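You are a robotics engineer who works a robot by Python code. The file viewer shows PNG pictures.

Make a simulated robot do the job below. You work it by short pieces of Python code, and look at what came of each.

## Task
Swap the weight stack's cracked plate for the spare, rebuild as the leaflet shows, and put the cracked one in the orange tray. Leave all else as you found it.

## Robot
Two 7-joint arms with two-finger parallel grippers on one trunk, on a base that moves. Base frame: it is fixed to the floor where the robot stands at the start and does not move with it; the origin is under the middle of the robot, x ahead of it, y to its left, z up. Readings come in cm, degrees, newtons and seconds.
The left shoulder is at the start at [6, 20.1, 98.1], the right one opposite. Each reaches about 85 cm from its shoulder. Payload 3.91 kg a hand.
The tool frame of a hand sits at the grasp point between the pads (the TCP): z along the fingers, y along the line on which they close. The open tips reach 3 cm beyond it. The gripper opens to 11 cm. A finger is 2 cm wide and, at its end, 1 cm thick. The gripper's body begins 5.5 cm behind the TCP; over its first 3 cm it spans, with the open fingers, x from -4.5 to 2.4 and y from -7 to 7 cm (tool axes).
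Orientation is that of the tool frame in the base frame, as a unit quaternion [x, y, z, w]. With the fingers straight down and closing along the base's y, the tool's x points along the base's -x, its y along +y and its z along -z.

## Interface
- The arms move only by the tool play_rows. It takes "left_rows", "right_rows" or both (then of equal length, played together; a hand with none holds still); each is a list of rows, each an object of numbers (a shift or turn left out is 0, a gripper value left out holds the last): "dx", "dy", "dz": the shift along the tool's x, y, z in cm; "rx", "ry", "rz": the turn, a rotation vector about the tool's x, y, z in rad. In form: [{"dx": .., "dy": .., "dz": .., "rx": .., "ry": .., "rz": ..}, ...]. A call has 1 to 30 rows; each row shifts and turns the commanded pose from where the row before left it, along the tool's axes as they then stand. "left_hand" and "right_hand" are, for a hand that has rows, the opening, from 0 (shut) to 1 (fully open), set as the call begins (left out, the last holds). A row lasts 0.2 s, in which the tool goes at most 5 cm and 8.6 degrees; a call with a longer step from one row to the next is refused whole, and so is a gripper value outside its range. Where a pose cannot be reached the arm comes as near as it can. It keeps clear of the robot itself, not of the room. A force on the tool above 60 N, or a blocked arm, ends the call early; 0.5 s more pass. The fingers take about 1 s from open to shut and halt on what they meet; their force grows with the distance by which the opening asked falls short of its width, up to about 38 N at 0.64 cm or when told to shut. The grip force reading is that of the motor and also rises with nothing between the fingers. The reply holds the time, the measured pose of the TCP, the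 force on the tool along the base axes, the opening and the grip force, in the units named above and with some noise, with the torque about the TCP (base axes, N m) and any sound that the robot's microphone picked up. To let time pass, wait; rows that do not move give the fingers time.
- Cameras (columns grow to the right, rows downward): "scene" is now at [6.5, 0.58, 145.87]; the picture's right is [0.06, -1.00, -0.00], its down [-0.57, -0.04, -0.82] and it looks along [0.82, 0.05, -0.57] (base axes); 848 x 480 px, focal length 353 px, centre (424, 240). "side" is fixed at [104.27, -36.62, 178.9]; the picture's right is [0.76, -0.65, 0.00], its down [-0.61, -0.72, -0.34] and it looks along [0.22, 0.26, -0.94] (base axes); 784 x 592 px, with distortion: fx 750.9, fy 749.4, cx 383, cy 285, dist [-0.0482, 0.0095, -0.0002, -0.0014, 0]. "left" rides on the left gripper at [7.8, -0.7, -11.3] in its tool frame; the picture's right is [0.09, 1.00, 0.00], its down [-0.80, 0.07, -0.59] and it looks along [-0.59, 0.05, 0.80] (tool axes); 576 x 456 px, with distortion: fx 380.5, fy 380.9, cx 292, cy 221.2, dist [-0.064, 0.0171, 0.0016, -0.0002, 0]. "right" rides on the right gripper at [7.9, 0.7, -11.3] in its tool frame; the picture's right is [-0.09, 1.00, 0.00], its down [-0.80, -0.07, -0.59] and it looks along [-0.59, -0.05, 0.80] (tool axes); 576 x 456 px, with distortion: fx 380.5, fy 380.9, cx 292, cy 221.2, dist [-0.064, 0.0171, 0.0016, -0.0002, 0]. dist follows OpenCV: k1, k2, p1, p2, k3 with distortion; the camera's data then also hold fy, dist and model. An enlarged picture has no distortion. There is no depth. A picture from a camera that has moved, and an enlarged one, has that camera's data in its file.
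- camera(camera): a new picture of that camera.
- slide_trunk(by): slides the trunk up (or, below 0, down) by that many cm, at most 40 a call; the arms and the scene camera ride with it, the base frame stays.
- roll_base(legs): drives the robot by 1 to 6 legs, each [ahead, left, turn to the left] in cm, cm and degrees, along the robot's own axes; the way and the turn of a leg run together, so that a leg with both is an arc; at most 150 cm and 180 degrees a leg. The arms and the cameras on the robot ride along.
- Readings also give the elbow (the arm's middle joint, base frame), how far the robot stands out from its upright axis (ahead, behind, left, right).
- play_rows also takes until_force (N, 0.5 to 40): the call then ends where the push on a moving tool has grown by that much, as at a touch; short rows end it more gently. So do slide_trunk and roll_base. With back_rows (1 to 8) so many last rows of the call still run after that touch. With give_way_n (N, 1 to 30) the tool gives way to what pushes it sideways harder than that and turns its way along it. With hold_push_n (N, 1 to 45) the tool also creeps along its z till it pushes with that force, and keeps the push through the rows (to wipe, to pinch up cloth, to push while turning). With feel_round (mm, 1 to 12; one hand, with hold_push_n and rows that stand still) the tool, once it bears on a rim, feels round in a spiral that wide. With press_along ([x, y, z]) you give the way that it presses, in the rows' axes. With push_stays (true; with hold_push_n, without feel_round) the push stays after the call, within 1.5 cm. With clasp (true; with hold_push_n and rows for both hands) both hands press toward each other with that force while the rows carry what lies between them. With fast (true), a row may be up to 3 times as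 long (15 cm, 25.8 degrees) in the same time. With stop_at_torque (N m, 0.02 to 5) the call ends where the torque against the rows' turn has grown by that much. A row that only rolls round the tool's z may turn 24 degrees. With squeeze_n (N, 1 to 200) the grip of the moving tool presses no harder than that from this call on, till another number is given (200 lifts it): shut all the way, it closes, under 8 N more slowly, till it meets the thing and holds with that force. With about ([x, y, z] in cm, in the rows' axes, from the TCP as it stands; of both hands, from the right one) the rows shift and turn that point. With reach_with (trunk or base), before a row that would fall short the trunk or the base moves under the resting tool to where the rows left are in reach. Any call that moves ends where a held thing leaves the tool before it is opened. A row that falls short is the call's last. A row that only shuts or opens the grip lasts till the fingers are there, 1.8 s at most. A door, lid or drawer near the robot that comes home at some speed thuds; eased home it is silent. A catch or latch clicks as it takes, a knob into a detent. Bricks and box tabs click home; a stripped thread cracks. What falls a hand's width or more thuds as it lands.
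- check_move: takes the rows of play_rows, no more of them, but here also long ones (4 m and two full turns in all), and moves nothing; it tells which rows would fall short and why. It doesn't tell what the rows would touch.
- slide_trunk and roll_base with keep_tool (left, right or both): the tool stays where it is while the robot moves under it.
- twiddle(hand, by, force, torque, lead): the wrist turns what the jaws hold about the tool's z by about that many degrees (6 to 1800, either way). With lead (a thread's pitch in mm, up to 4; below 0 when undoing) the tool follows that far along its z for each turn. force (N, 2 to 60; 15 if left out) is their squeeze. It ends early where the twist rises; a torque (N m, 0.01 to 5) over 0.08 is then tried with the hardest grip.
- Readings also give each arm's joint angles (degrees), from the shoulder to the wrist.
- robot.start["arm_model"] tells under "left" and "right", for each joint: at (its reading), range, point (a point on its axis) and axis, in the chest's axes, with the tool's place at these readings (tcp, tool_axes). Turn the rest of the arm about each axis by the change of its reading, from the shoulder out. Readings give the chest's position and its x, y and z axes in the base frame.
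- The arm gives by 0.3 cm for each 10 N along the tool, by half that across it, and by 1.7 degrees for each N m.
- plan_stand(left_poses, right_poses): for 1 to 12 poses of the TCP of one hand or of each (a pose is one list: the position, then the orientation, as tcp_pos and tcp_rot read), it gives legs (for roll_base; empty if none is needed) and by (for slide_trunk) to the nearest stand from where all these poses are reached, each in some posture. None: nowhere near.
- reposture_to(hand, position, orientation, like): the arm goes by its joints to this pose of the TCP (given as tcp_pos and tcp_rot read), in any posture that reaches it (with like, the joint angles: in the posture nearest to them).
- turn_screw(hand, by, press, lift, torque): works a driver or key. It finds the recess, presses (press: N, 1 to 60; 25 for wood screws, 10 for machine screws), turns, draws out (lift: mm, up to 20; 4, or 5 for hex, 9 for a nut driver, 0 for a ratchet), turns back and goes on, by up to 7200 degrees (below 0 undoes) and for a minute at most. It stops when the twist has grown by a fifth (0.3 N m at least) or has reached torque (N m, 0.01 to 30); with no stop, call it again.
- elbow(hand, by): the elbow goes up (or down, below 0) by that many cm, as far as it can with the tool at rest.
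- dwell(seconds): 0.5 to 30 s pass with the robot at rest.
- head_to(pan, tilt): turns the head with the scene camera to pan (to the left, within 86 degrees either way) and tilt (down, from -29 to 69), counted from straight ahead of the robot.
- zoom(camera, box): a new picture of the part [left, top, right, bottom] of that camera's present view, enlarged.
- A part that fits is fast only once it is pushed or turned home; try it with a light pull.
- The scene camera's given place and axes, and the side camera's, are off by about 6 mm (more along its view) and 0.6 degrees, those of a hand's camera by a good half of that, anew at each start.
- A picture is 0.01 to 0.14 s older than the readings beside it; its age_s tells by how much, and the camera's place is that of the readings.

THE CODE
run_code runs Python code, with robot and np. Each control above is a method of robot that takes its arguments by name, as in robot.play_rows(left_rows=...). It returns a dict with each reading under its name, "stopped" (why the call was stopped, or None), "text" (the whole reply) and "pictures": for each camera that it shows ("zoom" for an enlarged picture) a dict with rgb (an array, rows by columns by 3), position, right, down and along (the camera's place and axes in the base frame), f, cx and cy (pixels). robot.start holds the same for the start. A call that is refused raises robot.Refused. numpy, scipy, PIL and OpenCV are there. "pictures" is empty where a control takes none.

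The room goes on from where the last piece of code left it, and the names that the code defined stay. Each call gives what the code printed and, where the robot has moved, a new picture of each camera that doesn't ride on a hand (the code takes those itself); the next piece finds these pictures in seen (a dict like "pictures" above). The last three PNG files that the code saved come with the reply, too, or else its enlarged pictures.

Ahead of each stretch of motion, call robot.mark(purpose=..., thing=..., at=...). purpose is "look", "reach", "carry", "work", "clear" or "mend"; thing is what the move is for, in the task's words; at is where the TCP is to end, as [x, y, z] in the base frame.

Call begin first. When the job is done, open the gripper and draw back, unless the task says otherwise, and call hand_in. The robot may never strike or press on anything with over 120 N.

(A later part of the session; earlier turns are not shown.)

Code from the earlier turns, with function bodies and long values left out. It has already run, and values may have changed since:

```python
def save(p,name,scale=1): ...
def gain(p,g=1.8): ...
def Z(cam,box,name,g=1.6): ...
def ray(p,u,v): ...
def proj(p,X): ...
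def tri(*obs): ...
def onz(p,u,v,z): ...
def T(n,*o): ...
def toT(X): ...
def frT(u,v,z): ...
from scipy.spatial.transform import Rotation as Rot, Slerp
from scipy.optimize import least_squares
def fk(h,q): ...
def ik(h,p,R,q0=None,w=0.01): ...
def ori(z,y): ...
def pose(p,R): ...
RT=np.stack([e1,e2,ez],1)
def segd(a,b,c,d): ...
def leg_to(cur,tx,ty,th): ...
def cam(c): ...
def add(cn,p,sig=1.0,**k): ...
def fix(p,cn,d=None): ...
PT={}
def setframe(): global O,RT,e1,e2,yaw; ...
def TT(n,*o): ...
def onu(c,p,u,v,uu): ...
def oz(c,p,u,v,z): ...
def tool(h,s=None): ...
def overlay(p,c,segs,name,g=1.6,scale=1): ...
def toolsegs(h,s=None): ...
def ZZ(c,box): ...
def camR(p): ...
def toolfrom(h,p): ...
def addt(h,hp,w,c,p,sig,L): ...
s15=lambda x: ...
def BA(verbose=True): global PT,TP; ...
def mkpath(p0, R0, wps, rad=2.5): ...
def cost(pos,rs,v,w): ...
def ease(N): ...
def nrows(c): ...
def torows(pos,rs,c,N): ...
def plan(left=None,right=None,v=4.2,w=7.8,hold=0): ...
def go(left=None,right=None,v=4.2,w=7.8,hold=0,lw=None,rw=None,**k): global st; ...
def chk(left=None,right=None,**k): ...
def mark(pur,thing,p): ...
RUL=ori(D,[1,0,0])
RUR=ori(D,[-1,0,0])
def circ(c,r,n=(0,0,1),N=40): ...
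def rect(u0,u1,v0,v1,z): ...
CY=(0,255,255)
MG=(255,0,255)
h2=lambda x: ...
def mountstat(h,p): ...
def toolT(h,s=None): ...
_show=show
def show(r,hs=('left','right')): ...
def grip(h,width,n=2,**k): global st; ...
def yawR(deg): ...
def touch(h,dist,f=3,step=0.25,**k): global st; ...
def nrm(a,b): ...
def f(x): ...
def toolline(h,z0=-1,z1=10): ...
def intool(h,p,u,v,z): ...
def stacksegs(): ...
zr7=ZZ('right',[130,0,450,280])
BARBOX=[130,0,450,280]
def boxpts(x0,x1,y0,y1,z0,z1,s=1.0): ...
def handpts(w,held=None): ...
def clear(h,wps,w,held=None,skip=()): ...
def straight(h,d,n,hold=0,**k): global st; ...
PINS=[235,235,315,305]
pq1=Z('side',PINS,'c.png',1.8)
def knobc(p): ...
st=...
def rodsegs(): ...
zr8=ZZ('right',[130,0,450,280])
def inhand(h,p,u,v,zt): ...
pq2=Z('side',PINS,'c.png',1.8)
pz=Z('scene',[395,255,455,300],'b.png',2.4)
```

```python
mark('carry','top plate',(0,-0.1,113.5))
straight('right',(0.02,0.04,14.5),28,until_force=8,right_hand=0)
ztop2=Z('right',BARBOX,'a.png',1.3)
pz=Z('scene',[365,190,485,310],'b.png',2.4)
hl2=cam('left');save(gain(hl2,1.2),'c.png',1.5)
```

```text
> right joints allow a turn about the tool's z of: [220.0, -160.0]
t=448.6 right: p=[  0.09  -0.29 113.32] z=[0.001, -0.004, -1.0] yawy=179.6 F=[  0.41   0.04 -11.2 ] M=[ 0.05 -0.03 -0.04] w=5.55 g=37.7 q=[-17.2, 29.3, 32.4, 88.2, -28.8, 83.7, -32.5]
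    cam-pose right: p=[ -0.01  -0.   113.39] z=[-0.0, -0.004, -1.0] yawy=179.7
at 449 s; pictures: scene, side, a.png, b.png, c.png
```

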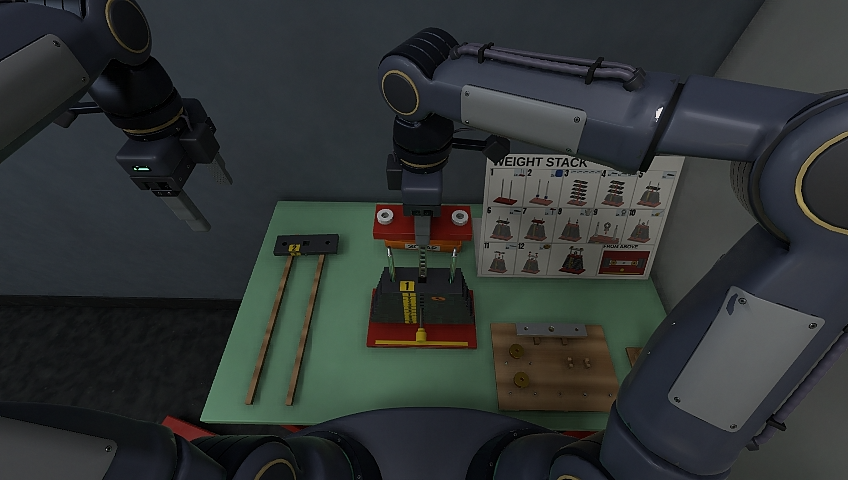

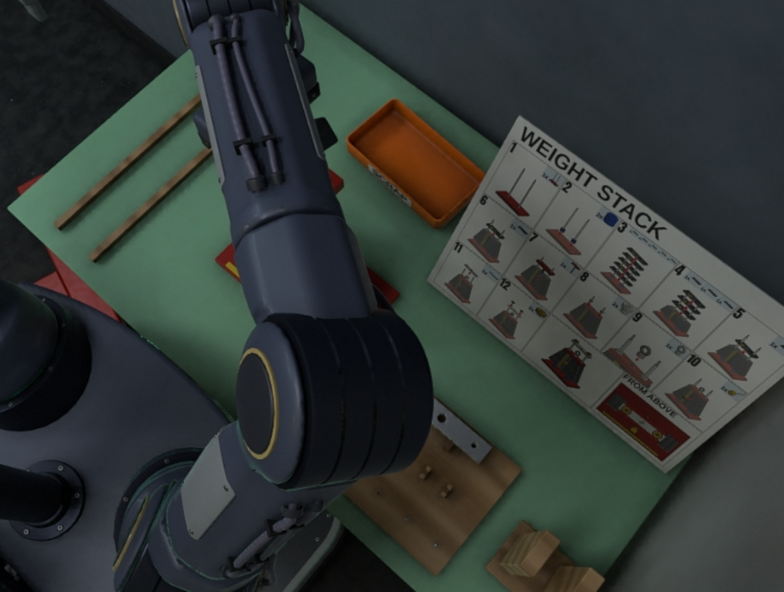

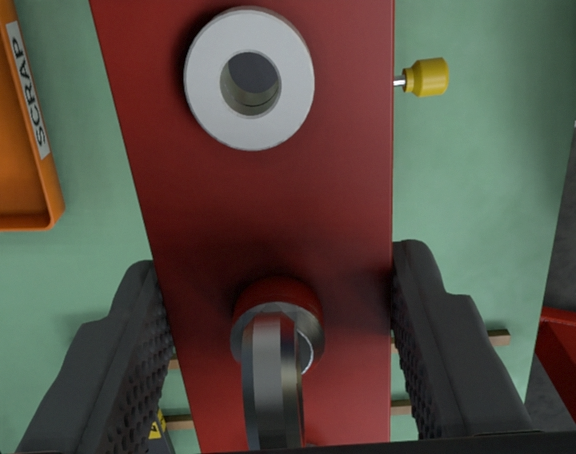

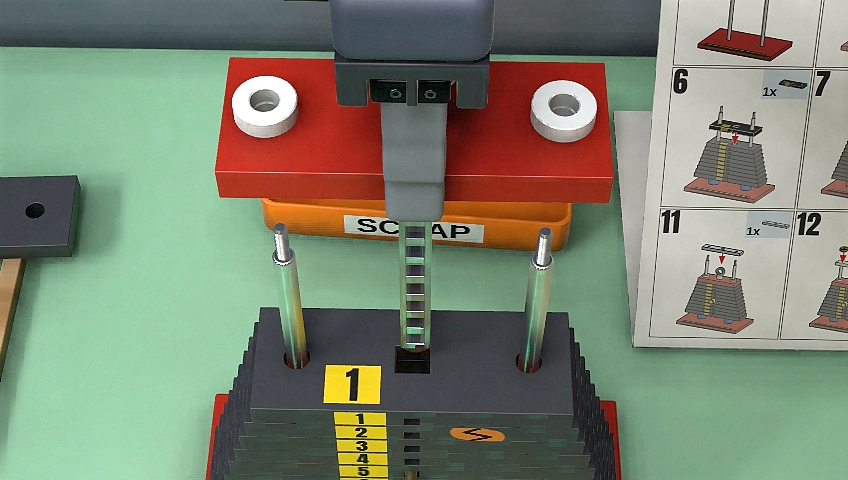

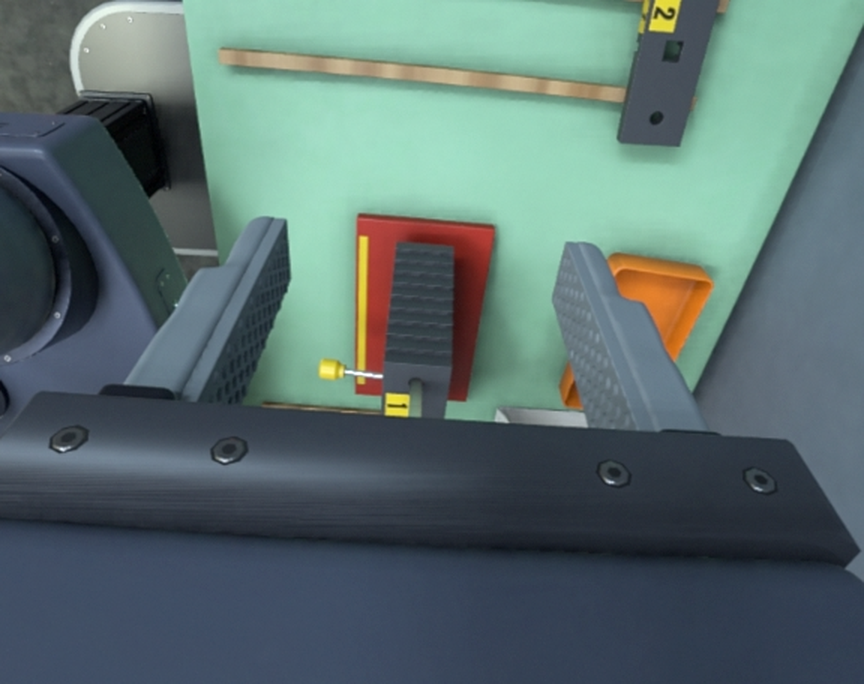

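```python
print('stem bottom',onu('scene',pz,415,349,-0.6),'width',onu('scene',pz,400,330,-0.6),onu('scene',pz,431,330,-0.6))
pzTop=pz;tophi=toolT('right');tophi_r=toolT('right',st)
pqTop=Z('scene',[395,250,455,300],'b.png',2.4)
wr=[((-6,-0.5,114.8),RUR,4),((-7,-27,115),RUR)]
wl=[((-0.3,12,113),RUL,8),((0,0,107),RUL)]
chk(wl,wr,v=3)
mark('carry','top plate',wr[-1][0])
go(wl,wr,v=3,rw=0,lw=7.4)
zl4=ZZ('left',[130,0,450,280]);overlay(zl4,'left',rodsegs()+[(rect(-2.75,2.75,-7.5,7.5,93.7),CY)]+[(circ((0,s*5.5,93.7),.6),MG) for s in(1,-1)]+[(rect(-.73,.73,-.8,.8,93.7),MG)]+toolline('left',0,14),'a.png',1.5,2)
ztop3=Z('right',BARBOX,'c.png',1.3)
```

```text
stem bottom [-0.6  -0.12 95.8 ] width [-0.6   0.56 97.47] [-0.6  -0.84 97.51]
14 rows: every row is in reach
  > left joints allow a turn about the tool's z of: [160.0, -280.0]
  > right joints allow a turn about the tool's z of: [260.0, -90.0]
t=452.5 left: p=[ -0.07  -0.24 107.16] z=[0.002, 0.001, -1.0] yawy=0.2 F=[-0.93 -0.16  0.  ] M=[-0.05  0.06 -0.03] w=7.39 g=0.1 q=[-27.9, 29.5, 13.3, 96.4, -23.3, 69.8, -40.0]
t=452.5 right: p=[ -6.92 -27.13 114.86] z=[0.0, 0.006, -1.0] yawy=-179.9 F=[  0.12   1.5  -10.3 ] M=[-0.02  0.   -0.01] w=5.55 g=37.9 q=[9.1, -8.7, 14.2, 108.5, -17.8, 82.1, -80.9]
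    cam-pose left: p=[ -0.06   0.08 107.03] z=[0.004, 0.002, -1.0] yawy=0.1
    cam-pose right: p=[ -7.21 -26.91 114.99] z=[-0.0, 0.006, -1.0] yawy=-179.9
at 453 s; pictures: scene, side, b.png, a.png, c.png
```

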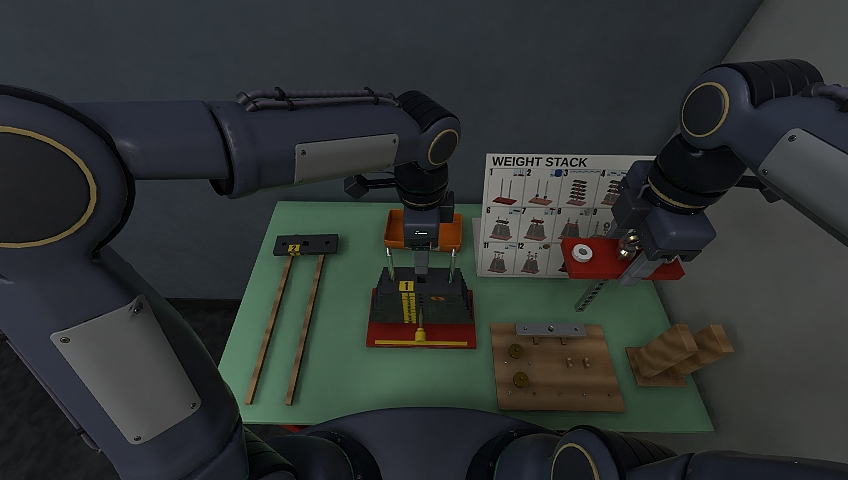

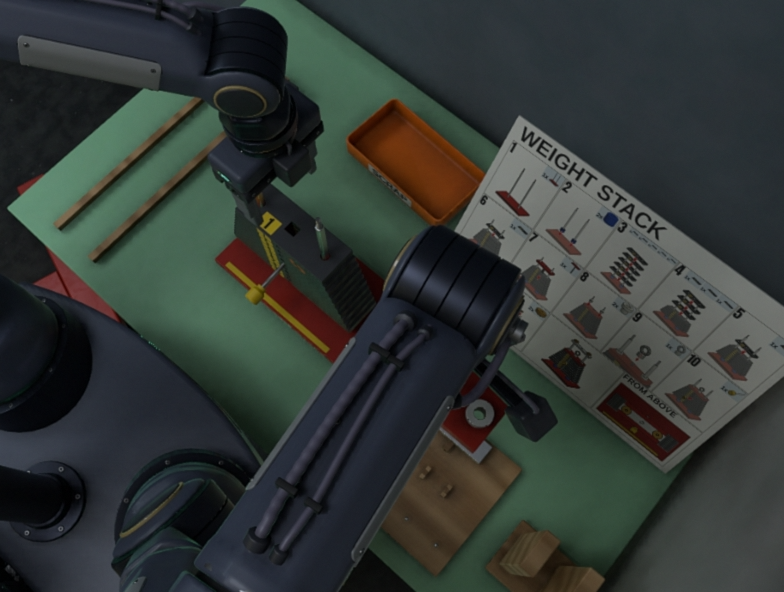

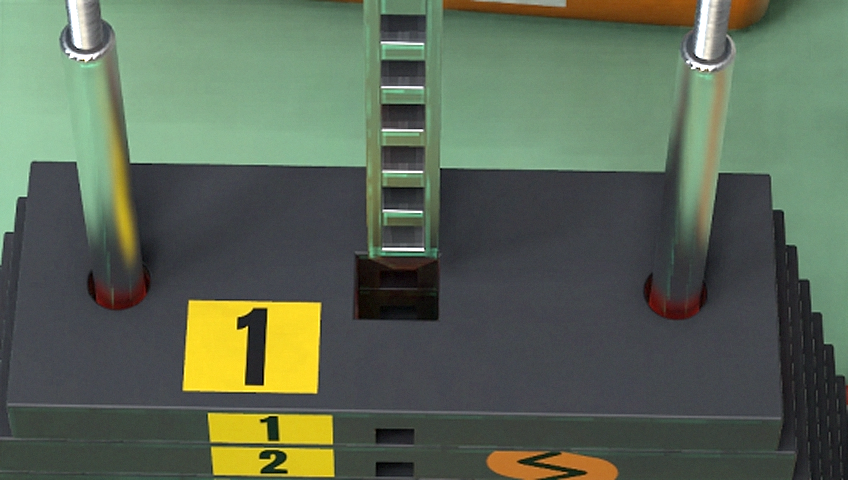

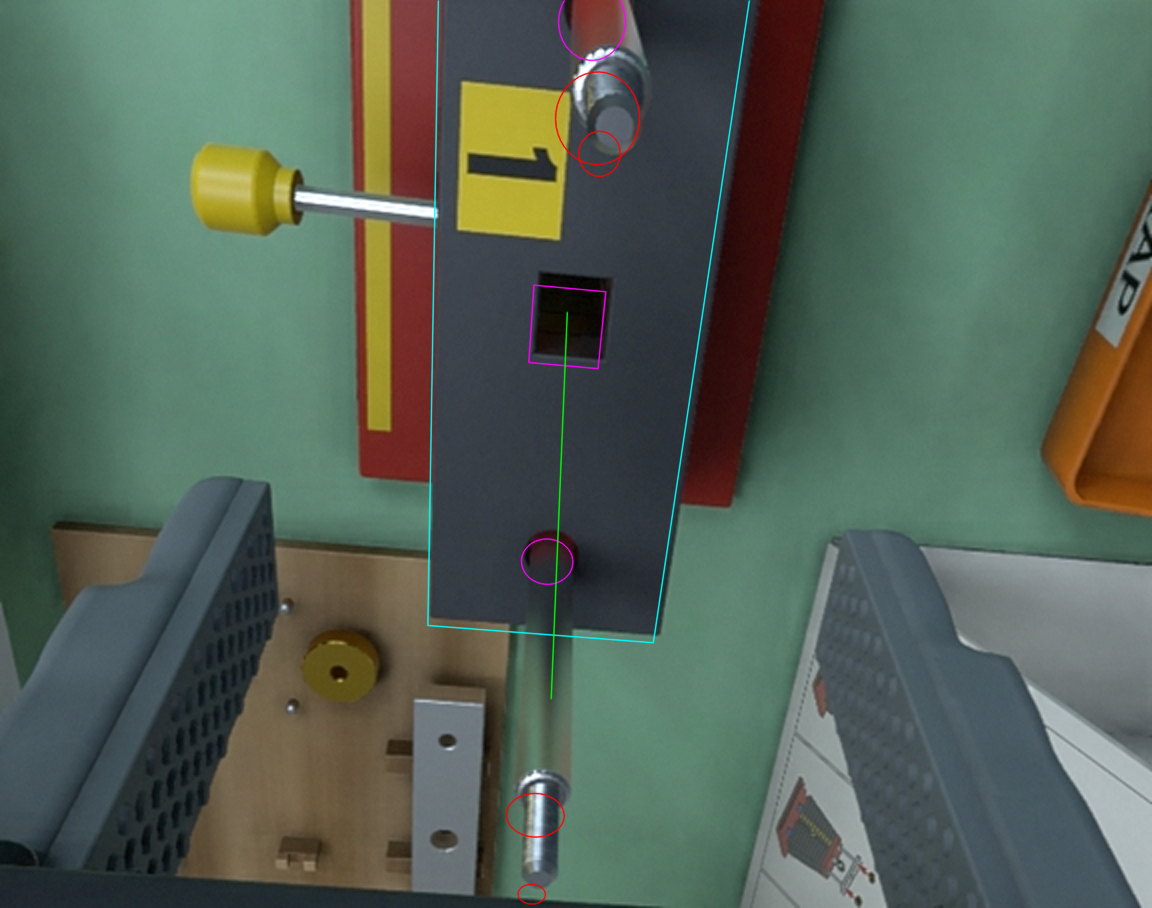

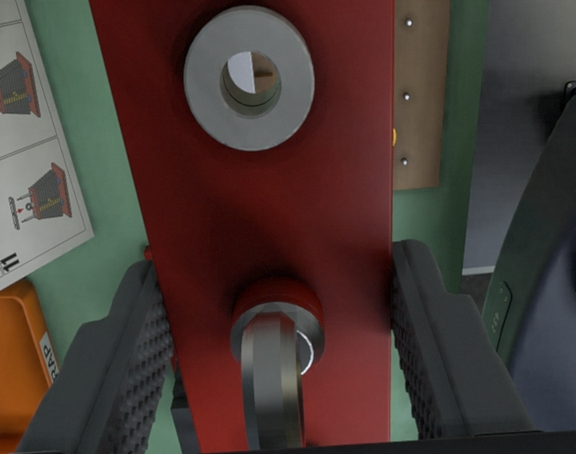

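```python
def locate(h,p,pts,sc=1):
    q0=fix(p,h);Xs=np.array([frT(*x[0]) for x in pts]);uv=(np.array([x[1:] for x in pts],float)+.5)/sc-.5
    t,R=toolfrom(h,p)
    def mk(x):
        dR=Rot.from_rotvec(RT@np.radians(x[3:])).as_matrix();q=dict(q0);q['position']=t+RT@x[:3]+dR@(q0['position']-t)
        for k in('right','down','along'):q[k]=dR@q0[k]
        return q,dR
    s=least_squares(lambda x:np.r_[(np.atleast_2d(proj(mk(x)[0],Xs))-uv).ravel()/1.0,x[:3]/.25,x[3:]/.15],np.zeros(6))
    dR=mk(s.x)[1];pt=toT(t)+s.x[:3]
    print('corr',s.x,'res',np.abs(s.fun[:-6]).max().round(1),'true',pt)
    return s.x[:3],pt,RT.T@dR@R
for k in('sFR','sBR','sFL','sBL'):print(k,toT(PT[k]))
SFR,SBR,SFL,SBL=[toT(PT[k]) for k in('sFR','sBR','sFL','sBL')]
corr,pt,Rt=locate('left',zl4,[((0,5.5,104.62),614,128),((0,-5.5,104.62),540,878),((0,0,93.7),573,316),(SFR,367,429),(SBR,390,431)],2)
locate('right',zr8,[((0,-5.5,104.62),516,121),((0,5.5,104.62),595,885),(SFL,782,436),(SBL,759,438)],2)
locate('right',zr7,[((0,-5.5,104.62),510,103),((0,5.5,104.62),587,815),(SFL,775,421),(SBL,752,423)],2)
```

```text
sFR [ -6.52 -10.06  77.3 ]
sBR [ -5.8  -10.07  77.37]
sFL [-6.53 10.01 77.31]
sBL [-5.77 10.   77.37]
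corr [-0.13 -0.24  0.11 -0.01 -0.14  0.09] res 1.4 true [ -0.19  -0.15 107.15]
corr [-0.    0.   -0.02 -0.24 -0.12  0.02] res 0.9 true [  0.07   0.05 107.15]
corr [ 0.07  0.04 -0.01 -0.09 -0.18  0.01] res 1.3 true [ -0.09  -0.05 109.02]
at 453 s; pictures: none, as the robot has not moved
```

```python
_toolT=toolT
def toolT(h,s=None):
    if s is not None: return _toolT(h,s)
    a,Ra=_toolT(h);b,Rb=_toolT(h,st)
    return 0.4*a+0.6*b,Rot.from_matrix([Ra,Rb]).mean().as_matrix()
def show(r,hs=('left','right')):
    _show(r,hs)
    for h in hs:
        p,R=_toolT(h);print(f'    cam-pose {h}: p={p} z={np.round(R[:,2],3).tolist()} yawy={np.degrees(np.arctan2(R[1,1],R[0,1])):.1f}')
def rel(h,true,targets,**k):
    off=toolT(h)[0]-true
    return go(**{h:[(np.array(t[0])+off,)+tuple(t[1:]) for t in targets]},**k)
mark('reach','plate 1',(0,0.1,95.5))
rel('left',pt,[((0,0.08,95.5),RUL)],v=3)
pz=Z('scene',[395,255,455,315],'b.png',2.4)
zl5=ZZ('left',[130,0,450,280]);overlay(zl5,'left',[(rect(-2.75,2.75,-7.5,7.5,93.7),CY)]+[(rect(-.73,.73,-.8,.8,93.7),MG)],'a.png',1.5,1.5)
```

```text
> left joints allow a turn about the tool's z of: [160.0, -280.0]
t=454.3 left: p=[ 0.03  0.1  95.37] z=[0.002, 0.001, -1.0] yawy=0.2 F=[ 0.07 -0.21  0.8 ] M=[ 0.03 -0.03 -0.01] w=7.39 g=0.0 q=[-25.7, 39.7, 9.1, 105.4, -29.8, 50.7, -35.9]
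    cam-pose left: p=[ 0.01  0.25 95.39] z=[0.002, 0.002, -1.0] yawy=0.1
at 454 s; pictures: scene, side, b.png, a.png
```

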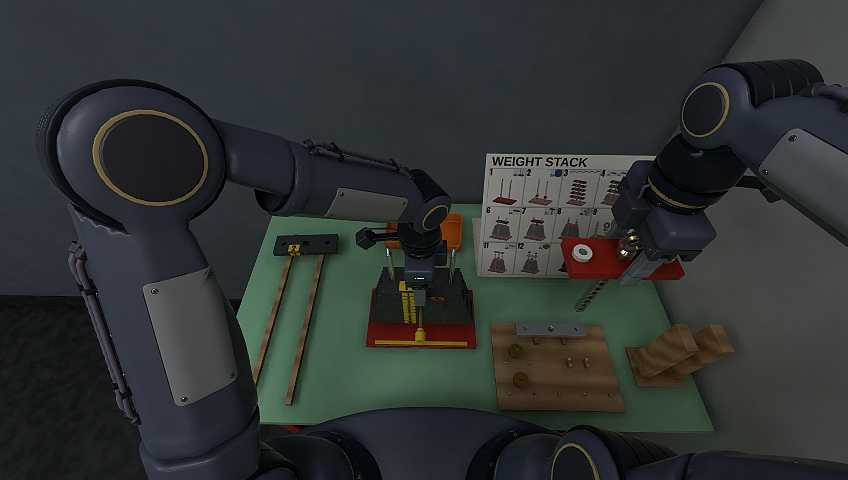

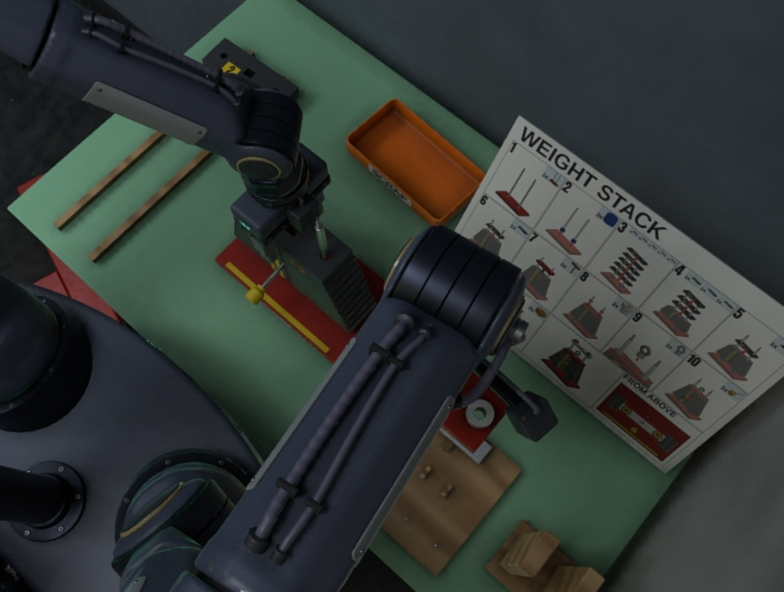

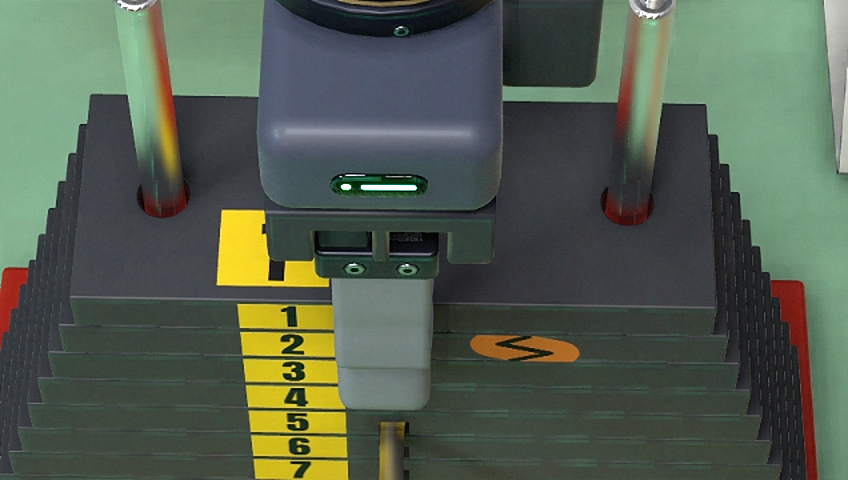

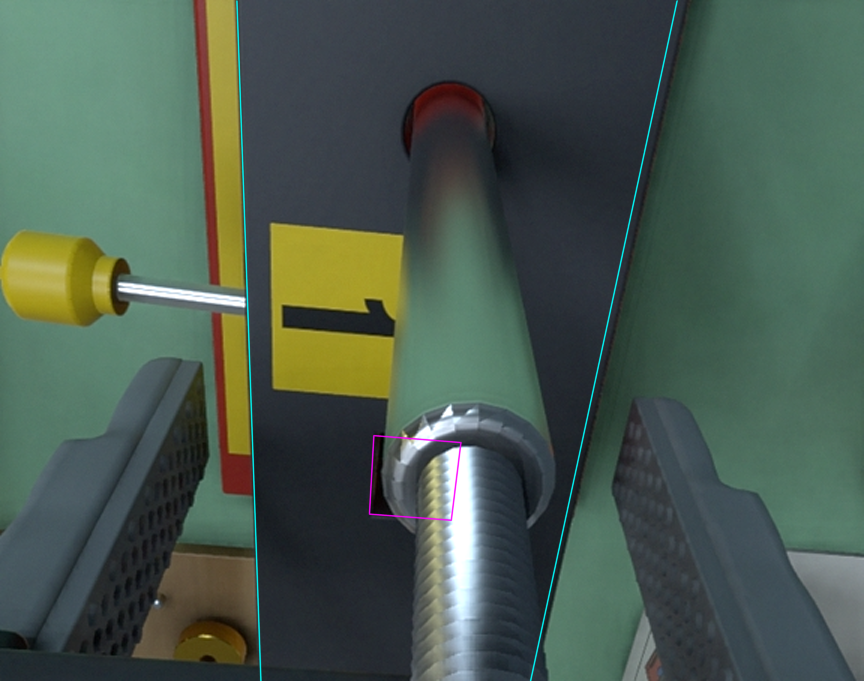

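```python
print('tip',onu('scene',pz,385,409,-4.65))
mark('reach','plate 1',(0,0.1,95.5))
st=robot.play_rows(left_rows=[dict(dz=-0.1),dict(dz=0.),dict(dz=0.),dict(dz=0.),dict(dz=0.),dict(dz=0.)],left_hand=0,squeeze_n=200);show(st,['left'])
zp1_0=Z('left',BARBOX,'a.png',1.5);p1pose=_toolT('left');p1read=toolT('left',st)
mark('carry','plate 1',(0,0.1,109))
straight('left',(0,0,1.5),9,hold=2,until_force=15,left_hand=0)
zp1_1=Z('left',BARBOX,'c.png',1.5)
pz=Z('scene',[395,255,455,315],'b.png',2.4)
```

```text
tip [-4.65  0.14 92.09]
  > left joints allow a turn about the tool's z of: [160.0, -280.0]
t=455.6 left: p=[ 0.2   0.26 95.64] z=[-0.001, 0.004, -1.0] yawy=0.2 F=[-0.64  3.84  2.2 ] M=[-0.02  0.02  0.  ] w=5.62 g=37.8 q=[-25.6, 39.6, 9.2, 105.0, -29.5, 51.4, -36.1]
    cam-pose left: p=[ 0.11  0.38 95.49] z=[-0.001, 0.003, -1.0] yawy=0.1
  > left joints allow a turn about the tool's z of: [160.0, -280.0]
t=458.0 left: p=[ 0.16  0.02 96.95] z=[-0.001, 0.007, -1.0] yawy=0.2 F=[-0.84 -0.18 -7.6 ] M=[-0.02 -0.02 -0.01] w=5.62 g=38.1 q=[-25.8, 38.2, 9.9, 104.1, -28.6, 53.7, -36.7]
    cam-pose left: p=[ 0.1   0.33 96.98] z=[-0.001, 0.003, -1.0] yawy=0.1
at 458 s; pictures: scene, side, a.png, c.png, b.png
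```

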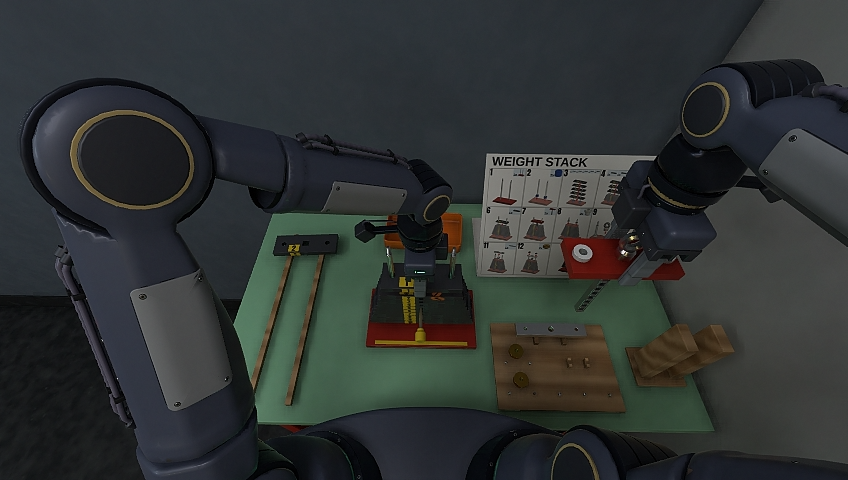

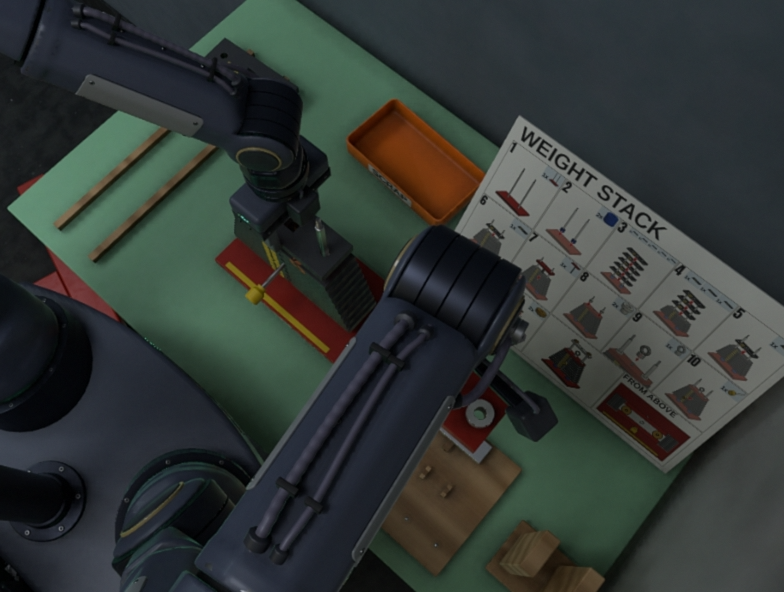

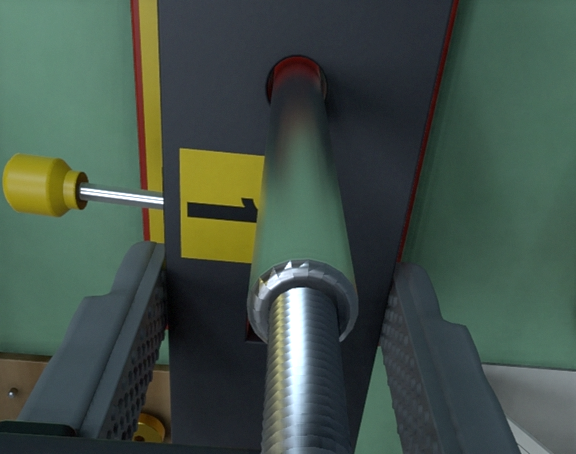

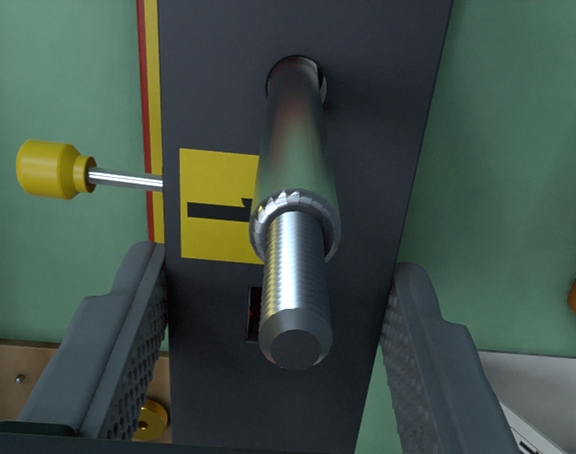

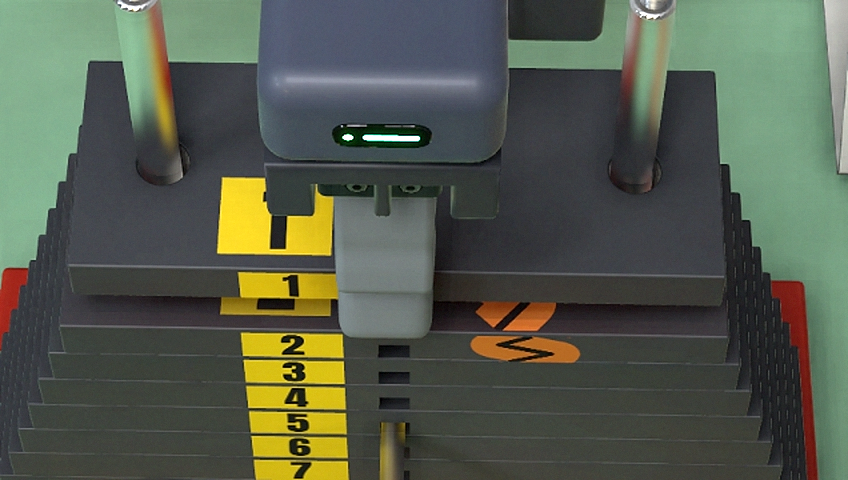

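```python
mark('carry','plate 1',(0,30.2,80.3))
straight('left',(0,0,11.8),24,until_force=8,left_hand=0)
zp1_2=Z('left',BARBOX,'c.png',1.5);p1hi=_toolT('left');p1hi_r=toolT('left',st)
pzP1=Z('scene',[375,205,470,290],'b.png',2.4)
if not st['stopped']:
    print([oz('scene',seen['scene'],u,v,77.05) for u,v in[(250,402),(289,403),(287,258),(321,257)]])
    wl=[((0,4,109.8),RUL,3),((0,30.2,110),RUL,11),((0,30.2,81.5),RUL)]
    held=boxpts(-7.5,7.5,-2.75,2.75,1.8,3.2,.7)
    clear('left',wl,5.6,held,skip=('top','eye'))
    chk(wl,v=3.5)
```

```text
> left joints allow a turn about the tool's z of: [160.0, -280.0]
t=463.6 left: p=[  0.19   0.16 108.7 ] z=[-0.001, 0.007, -1.0] yawy=0.2 F=[-0.13 -0.18 -7.4 ] M=[ 0.04 -0.03 -0.03] w=5.62 g=37.5 q=[-27.8, 28.9, 13.8, 93.9, -22.9, 73.2, -40.9]
    cam-pose left: p=[  0.26   0.23 108.63] z=[-0.003, 0.003, -1.0] yawy=0.1
[array([-18.67,  33.52,  77.05]), array([-18.71,  25.78,  77.05]), array([15.39, 34.61, 77.05]), array([15.86, 26.02, 77.05])]
{('held', 'rodR'): (np.float64(0.79), 0.0), ('held', 'rodL'): (np.float64(0.84), 0.0), ('held', 'table'): (np.float64(2.4), 3.0), ('fing', 'table'): (np.float64(2.6), 3.0), ('fing', 'rodL'): (np.float64(2.95), 0.88)}
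19 rows: every row is in reach
at 464 s; pictures: scene, side, c.png, b.png
```

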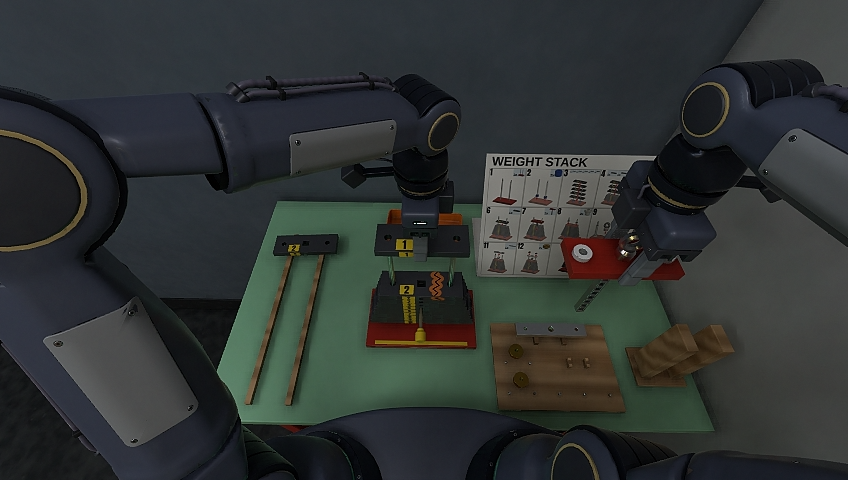

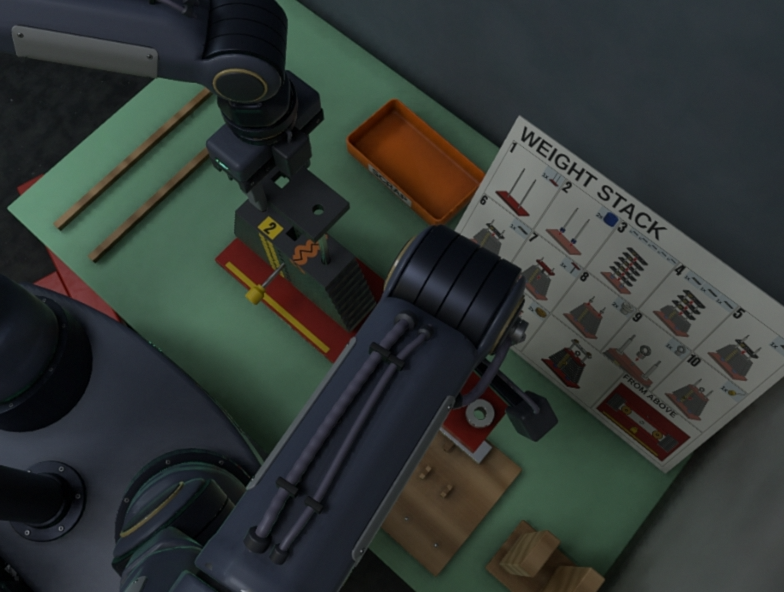

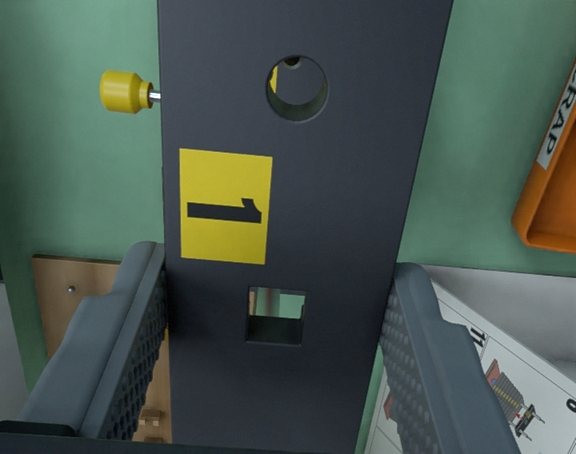

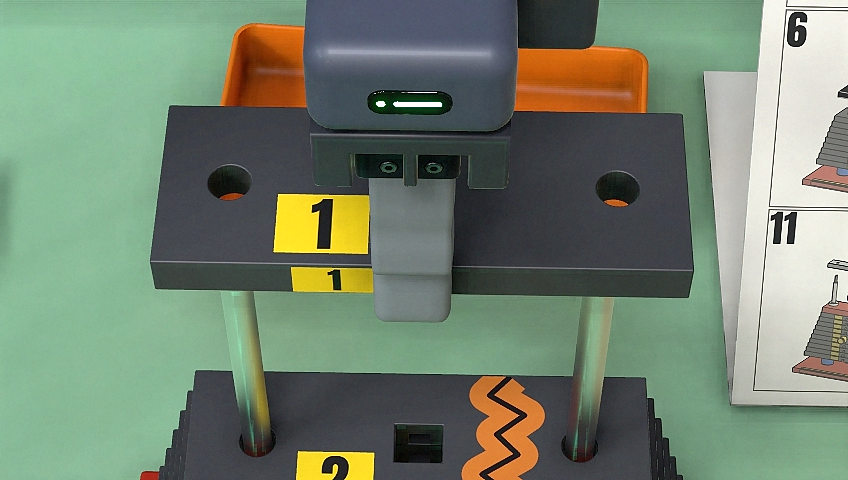

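```python
wl=[((0.1,2,110),RUL,2),((0,30.0,110),RUL,11),((0,30.0,81.4),RUL)]
go(wl,v=3.5,lw=0)
if not st['stopped']: touch('left',2.0,9,left_hand=0)
zp1_3=Z('left',BARBOX,'a.png',1.5)
```

```text
> left joints allow a turn about the tool's z of: [120.0, -340.0]
t=468.4 left: p=[ 0.02 29.67 81.35] z=[-0.003, -0.003, -1.0] yawy=0.0 F=[ 0.34  0.25 -6.7 ] M=[ 0.03  0.01 -0.03] w=5.62 g=37.8 q=[10.6, 41.2, -9.3, 112.8, -33.3, 23.9, -78.4]
    cam-pose left: p=[ 0.07 29.78 81.37] z=[-0.003, -0.004, -1.0] yawy=0.0
STOPPED: stopped in row 7 (left hand): the force on the tool changed by as much as was asked; the commanded pose now lies on the row's line, as far along as the tool got
  > left joints allow a turn about the tool's z of: [120.0, -340.0]
  > stopped in row 7 (left hand): the force on the tool changed by as much as was asked; the commanded pose now lies on the row's line, as far along as the tool got
t=470.3 left: p=[ 0.08 29.73 80.34] z=[-0.002, -0.001, -1.0] yawy=0.0 F=[-0.06 -0.4  -4.7 ] M=[ 0.06 -0.04  0.  ] w=5.62 g=38.6 q=[10.9, 43.0, -9.9, 112.4, -33.9, 22.3, -78.0]
    cam-pose left: p=[ 0.02 29.87 80.38] z=[-0.002, -0.004, -1.0] yawy=-0.1
at 470 s; pictures: scene, side, a.png
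```

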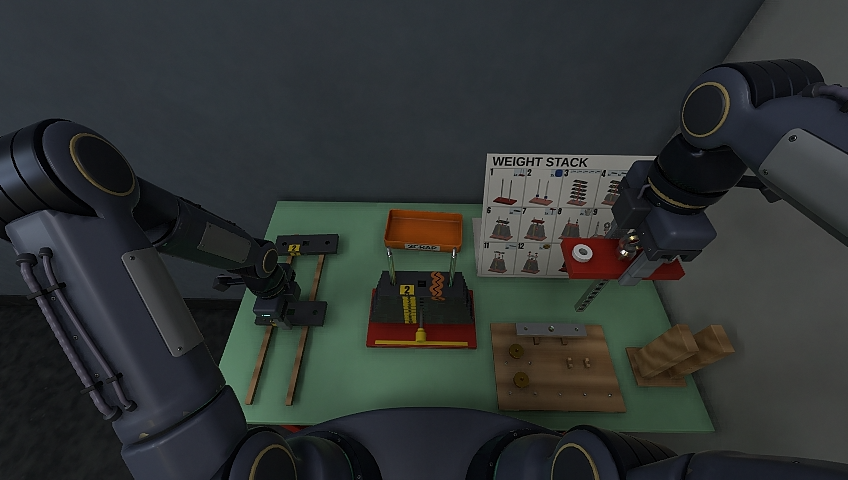

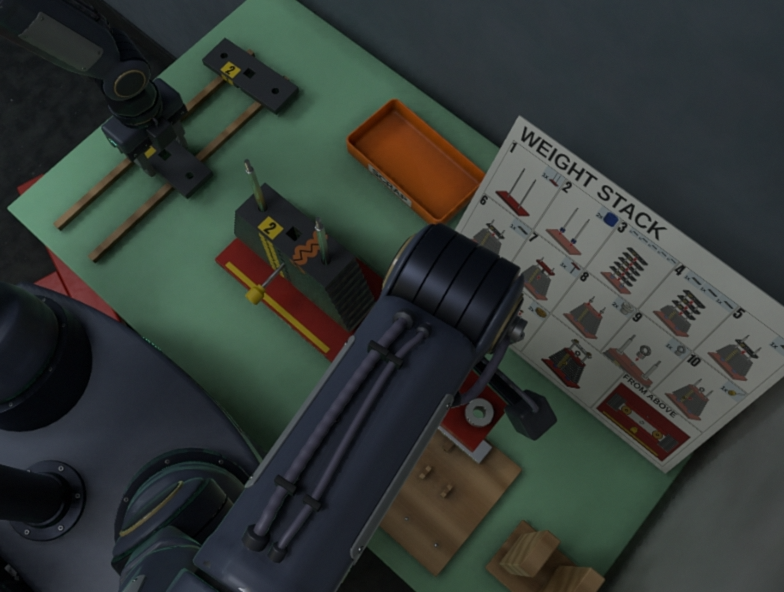

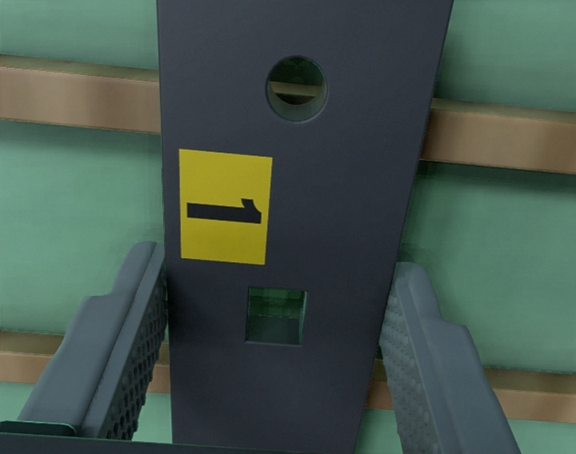

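```python
P1REST=toolT('left')[0].copy()
mark('clear','plate 1',P1REST)
grip('left',7.4,n=1)
wl=[((0,29.7,110),RUL,13),((0,3,110.5),RUL,4),((0,0.1,107),RUL)]
clear('left',wl,7.4,skip=('top','eye'))
mark('reach','cracked plate',(0,0.1,94.1))
go(wl)
zl6=ZZ('left',[130,0,450,280]);overlay(zl6,'left',rodsegs()+[(rect(-2.75,2.75,-7.9,7.9,92.3),CY)]+[(rect(-.73,.73,-.8,.8,92.3),MG)],'a.png',1.5,2)
```

```text
> left joints allow a turn about the tool's z of: [120.0, -340.0]
t=471.1 left: p=[ 0.04 29.61 80.23] z=[-0.002, -0.001, -1.0] yawy=-0.4 F=[0.02 0.81 0.4 ] M=[-0.    0.04 -0.04] w=7.42 g=0.0 q=[10.8, 43.2, -9.8, 112.4, -34.1, 22.2, -78.1]
    cam-pose left: p=[ 0.08 29.71 80.26] z=[-0.002, -0.003, -1.0] yawy=-0.5
{('fing', 'table'): (np.float64(1.33), 0.0)}
  > left joints allow a turn about the tool's z of: [160.0, -290.0]
t=475.5 left: p=[  0.27   0.32 107.15] z=[-0.004, -0.001, -1.0] yawy=0.0 F=[-0.1   0.01  0.2 ] M=[-0.02 -0.01  0.01] w=7.42 g=0.0 q=[-25.4, 29.6, 15.3, 96.1, -24.1, 70.4, -40.4]
    cam-pose left: p=[  0.3    0.51 107.1 ] z=[-0.003, -0.002, -1.0] yawy=-0.0
at 476 s; pictures: scene, side, a.png
```

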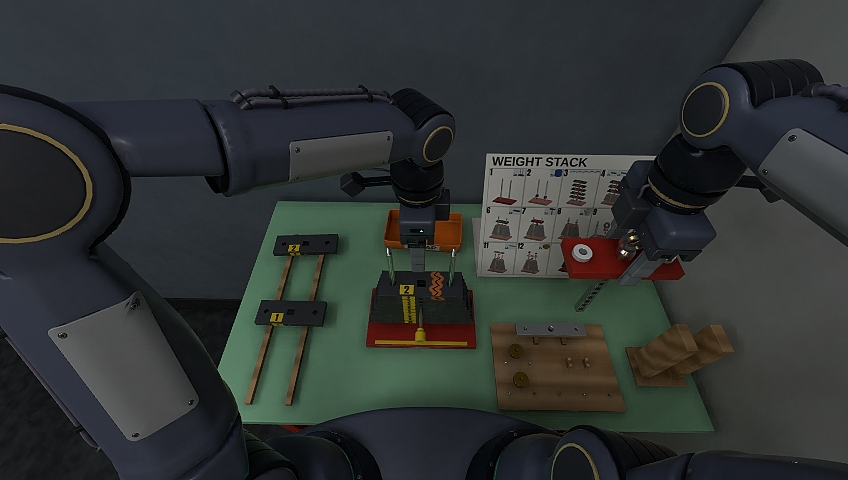

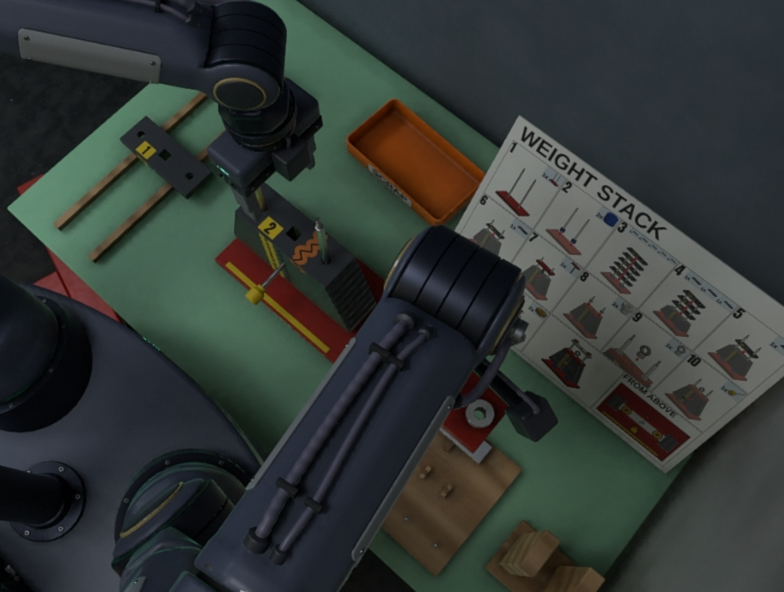

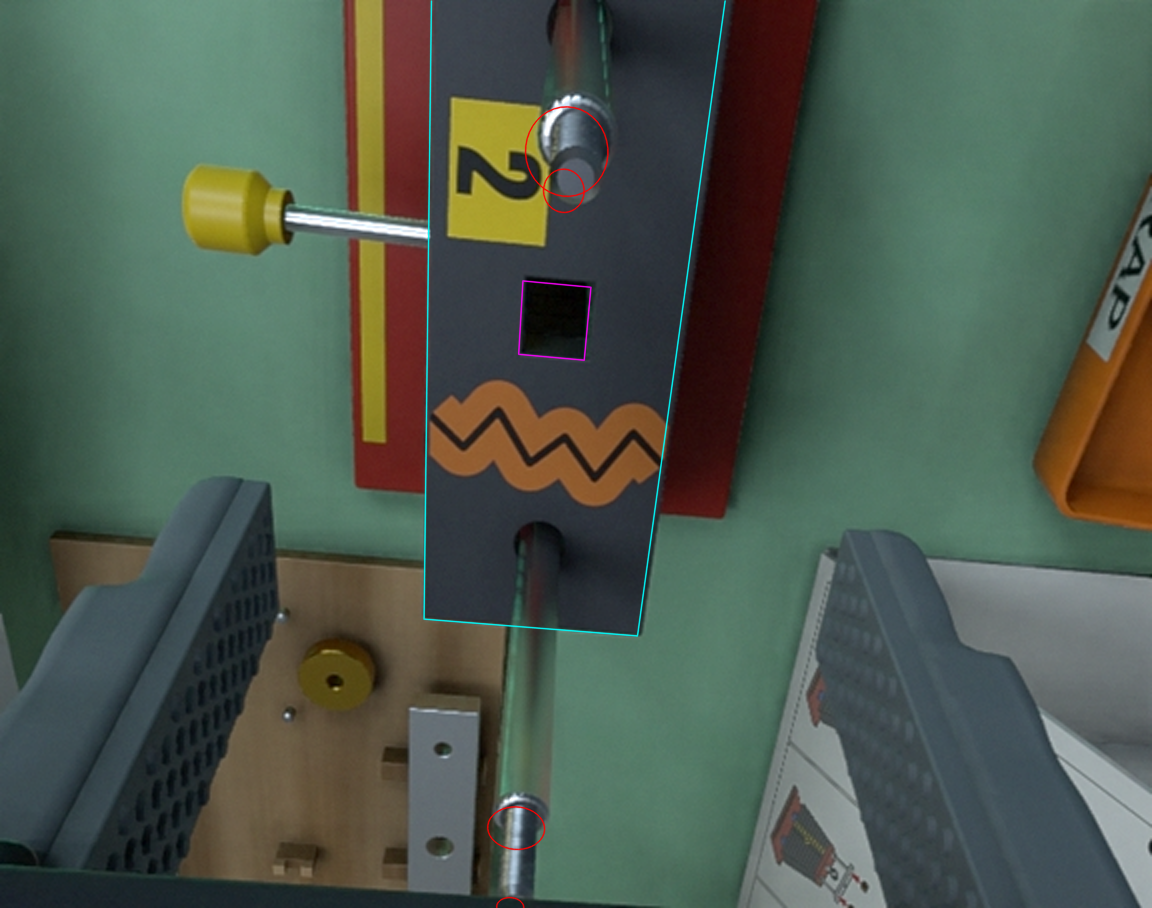

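```python
corr,pt,Rt=locate('left',zl6,[((0,5.5,104.62),575,179),((0,-5.5,102.7),521,816),((0,0,92.3),558,317),(SFR,363,440),(SBR,386,442)],2)
rel('left',pt,[((0,0.1,101),RUL,3),((0,0.1,94.2),RUL)],v=3)
pz=Z('scene',[395,255,455,315],'b.png',2.4)
if not st['stopped'] and np.linalg.norm(st['left_contact_force'])<3 and 93.95<toolT('left')[0][2]<94.45:
    grip('left',0,n=5)
    zp2_0=Z('left',BARBOX,'a.png',1.5);p2pose=_toolT('left');p2read=toolT('left',st)
    mark('carry','cracked plate',(23.8,1,79.5))
    straight('left',(0,0,1.5),9,hold=2,until_force=15,left_hand=0)
    zp2_1=Z('left',BARBOX,'c.png',1.5)
    pz=Z('scene',[395,255,455,315],'b.png',2.4)
```

```text
corr [-0.11 -0.08  0.22  0.05 -0.16  0.12] res 1.5 true [  0.19   0.43 107.32]
  > left joints allow a turn about the tool's z of: [160.0, -280.0]
t=477.6 left: p=[-0.22 -0.25 93.96] z=[0.003, 0.003, -1.0] yawy=0.2 F=[ 0.64  0.21 -0.2 ] M=[0.01 0.03 0.02] w=7.42 g=0.0 q=[-24.8, 41.7, 10.1, 106.1, -32.2, 48.7, -33.5]
    cam-pose left: p=[-0.12 -0.03 93.89] z=[0.005, 0.001, -1.0] yawy=-0.1
at 478 s; pictures: scene, side, b.png
```

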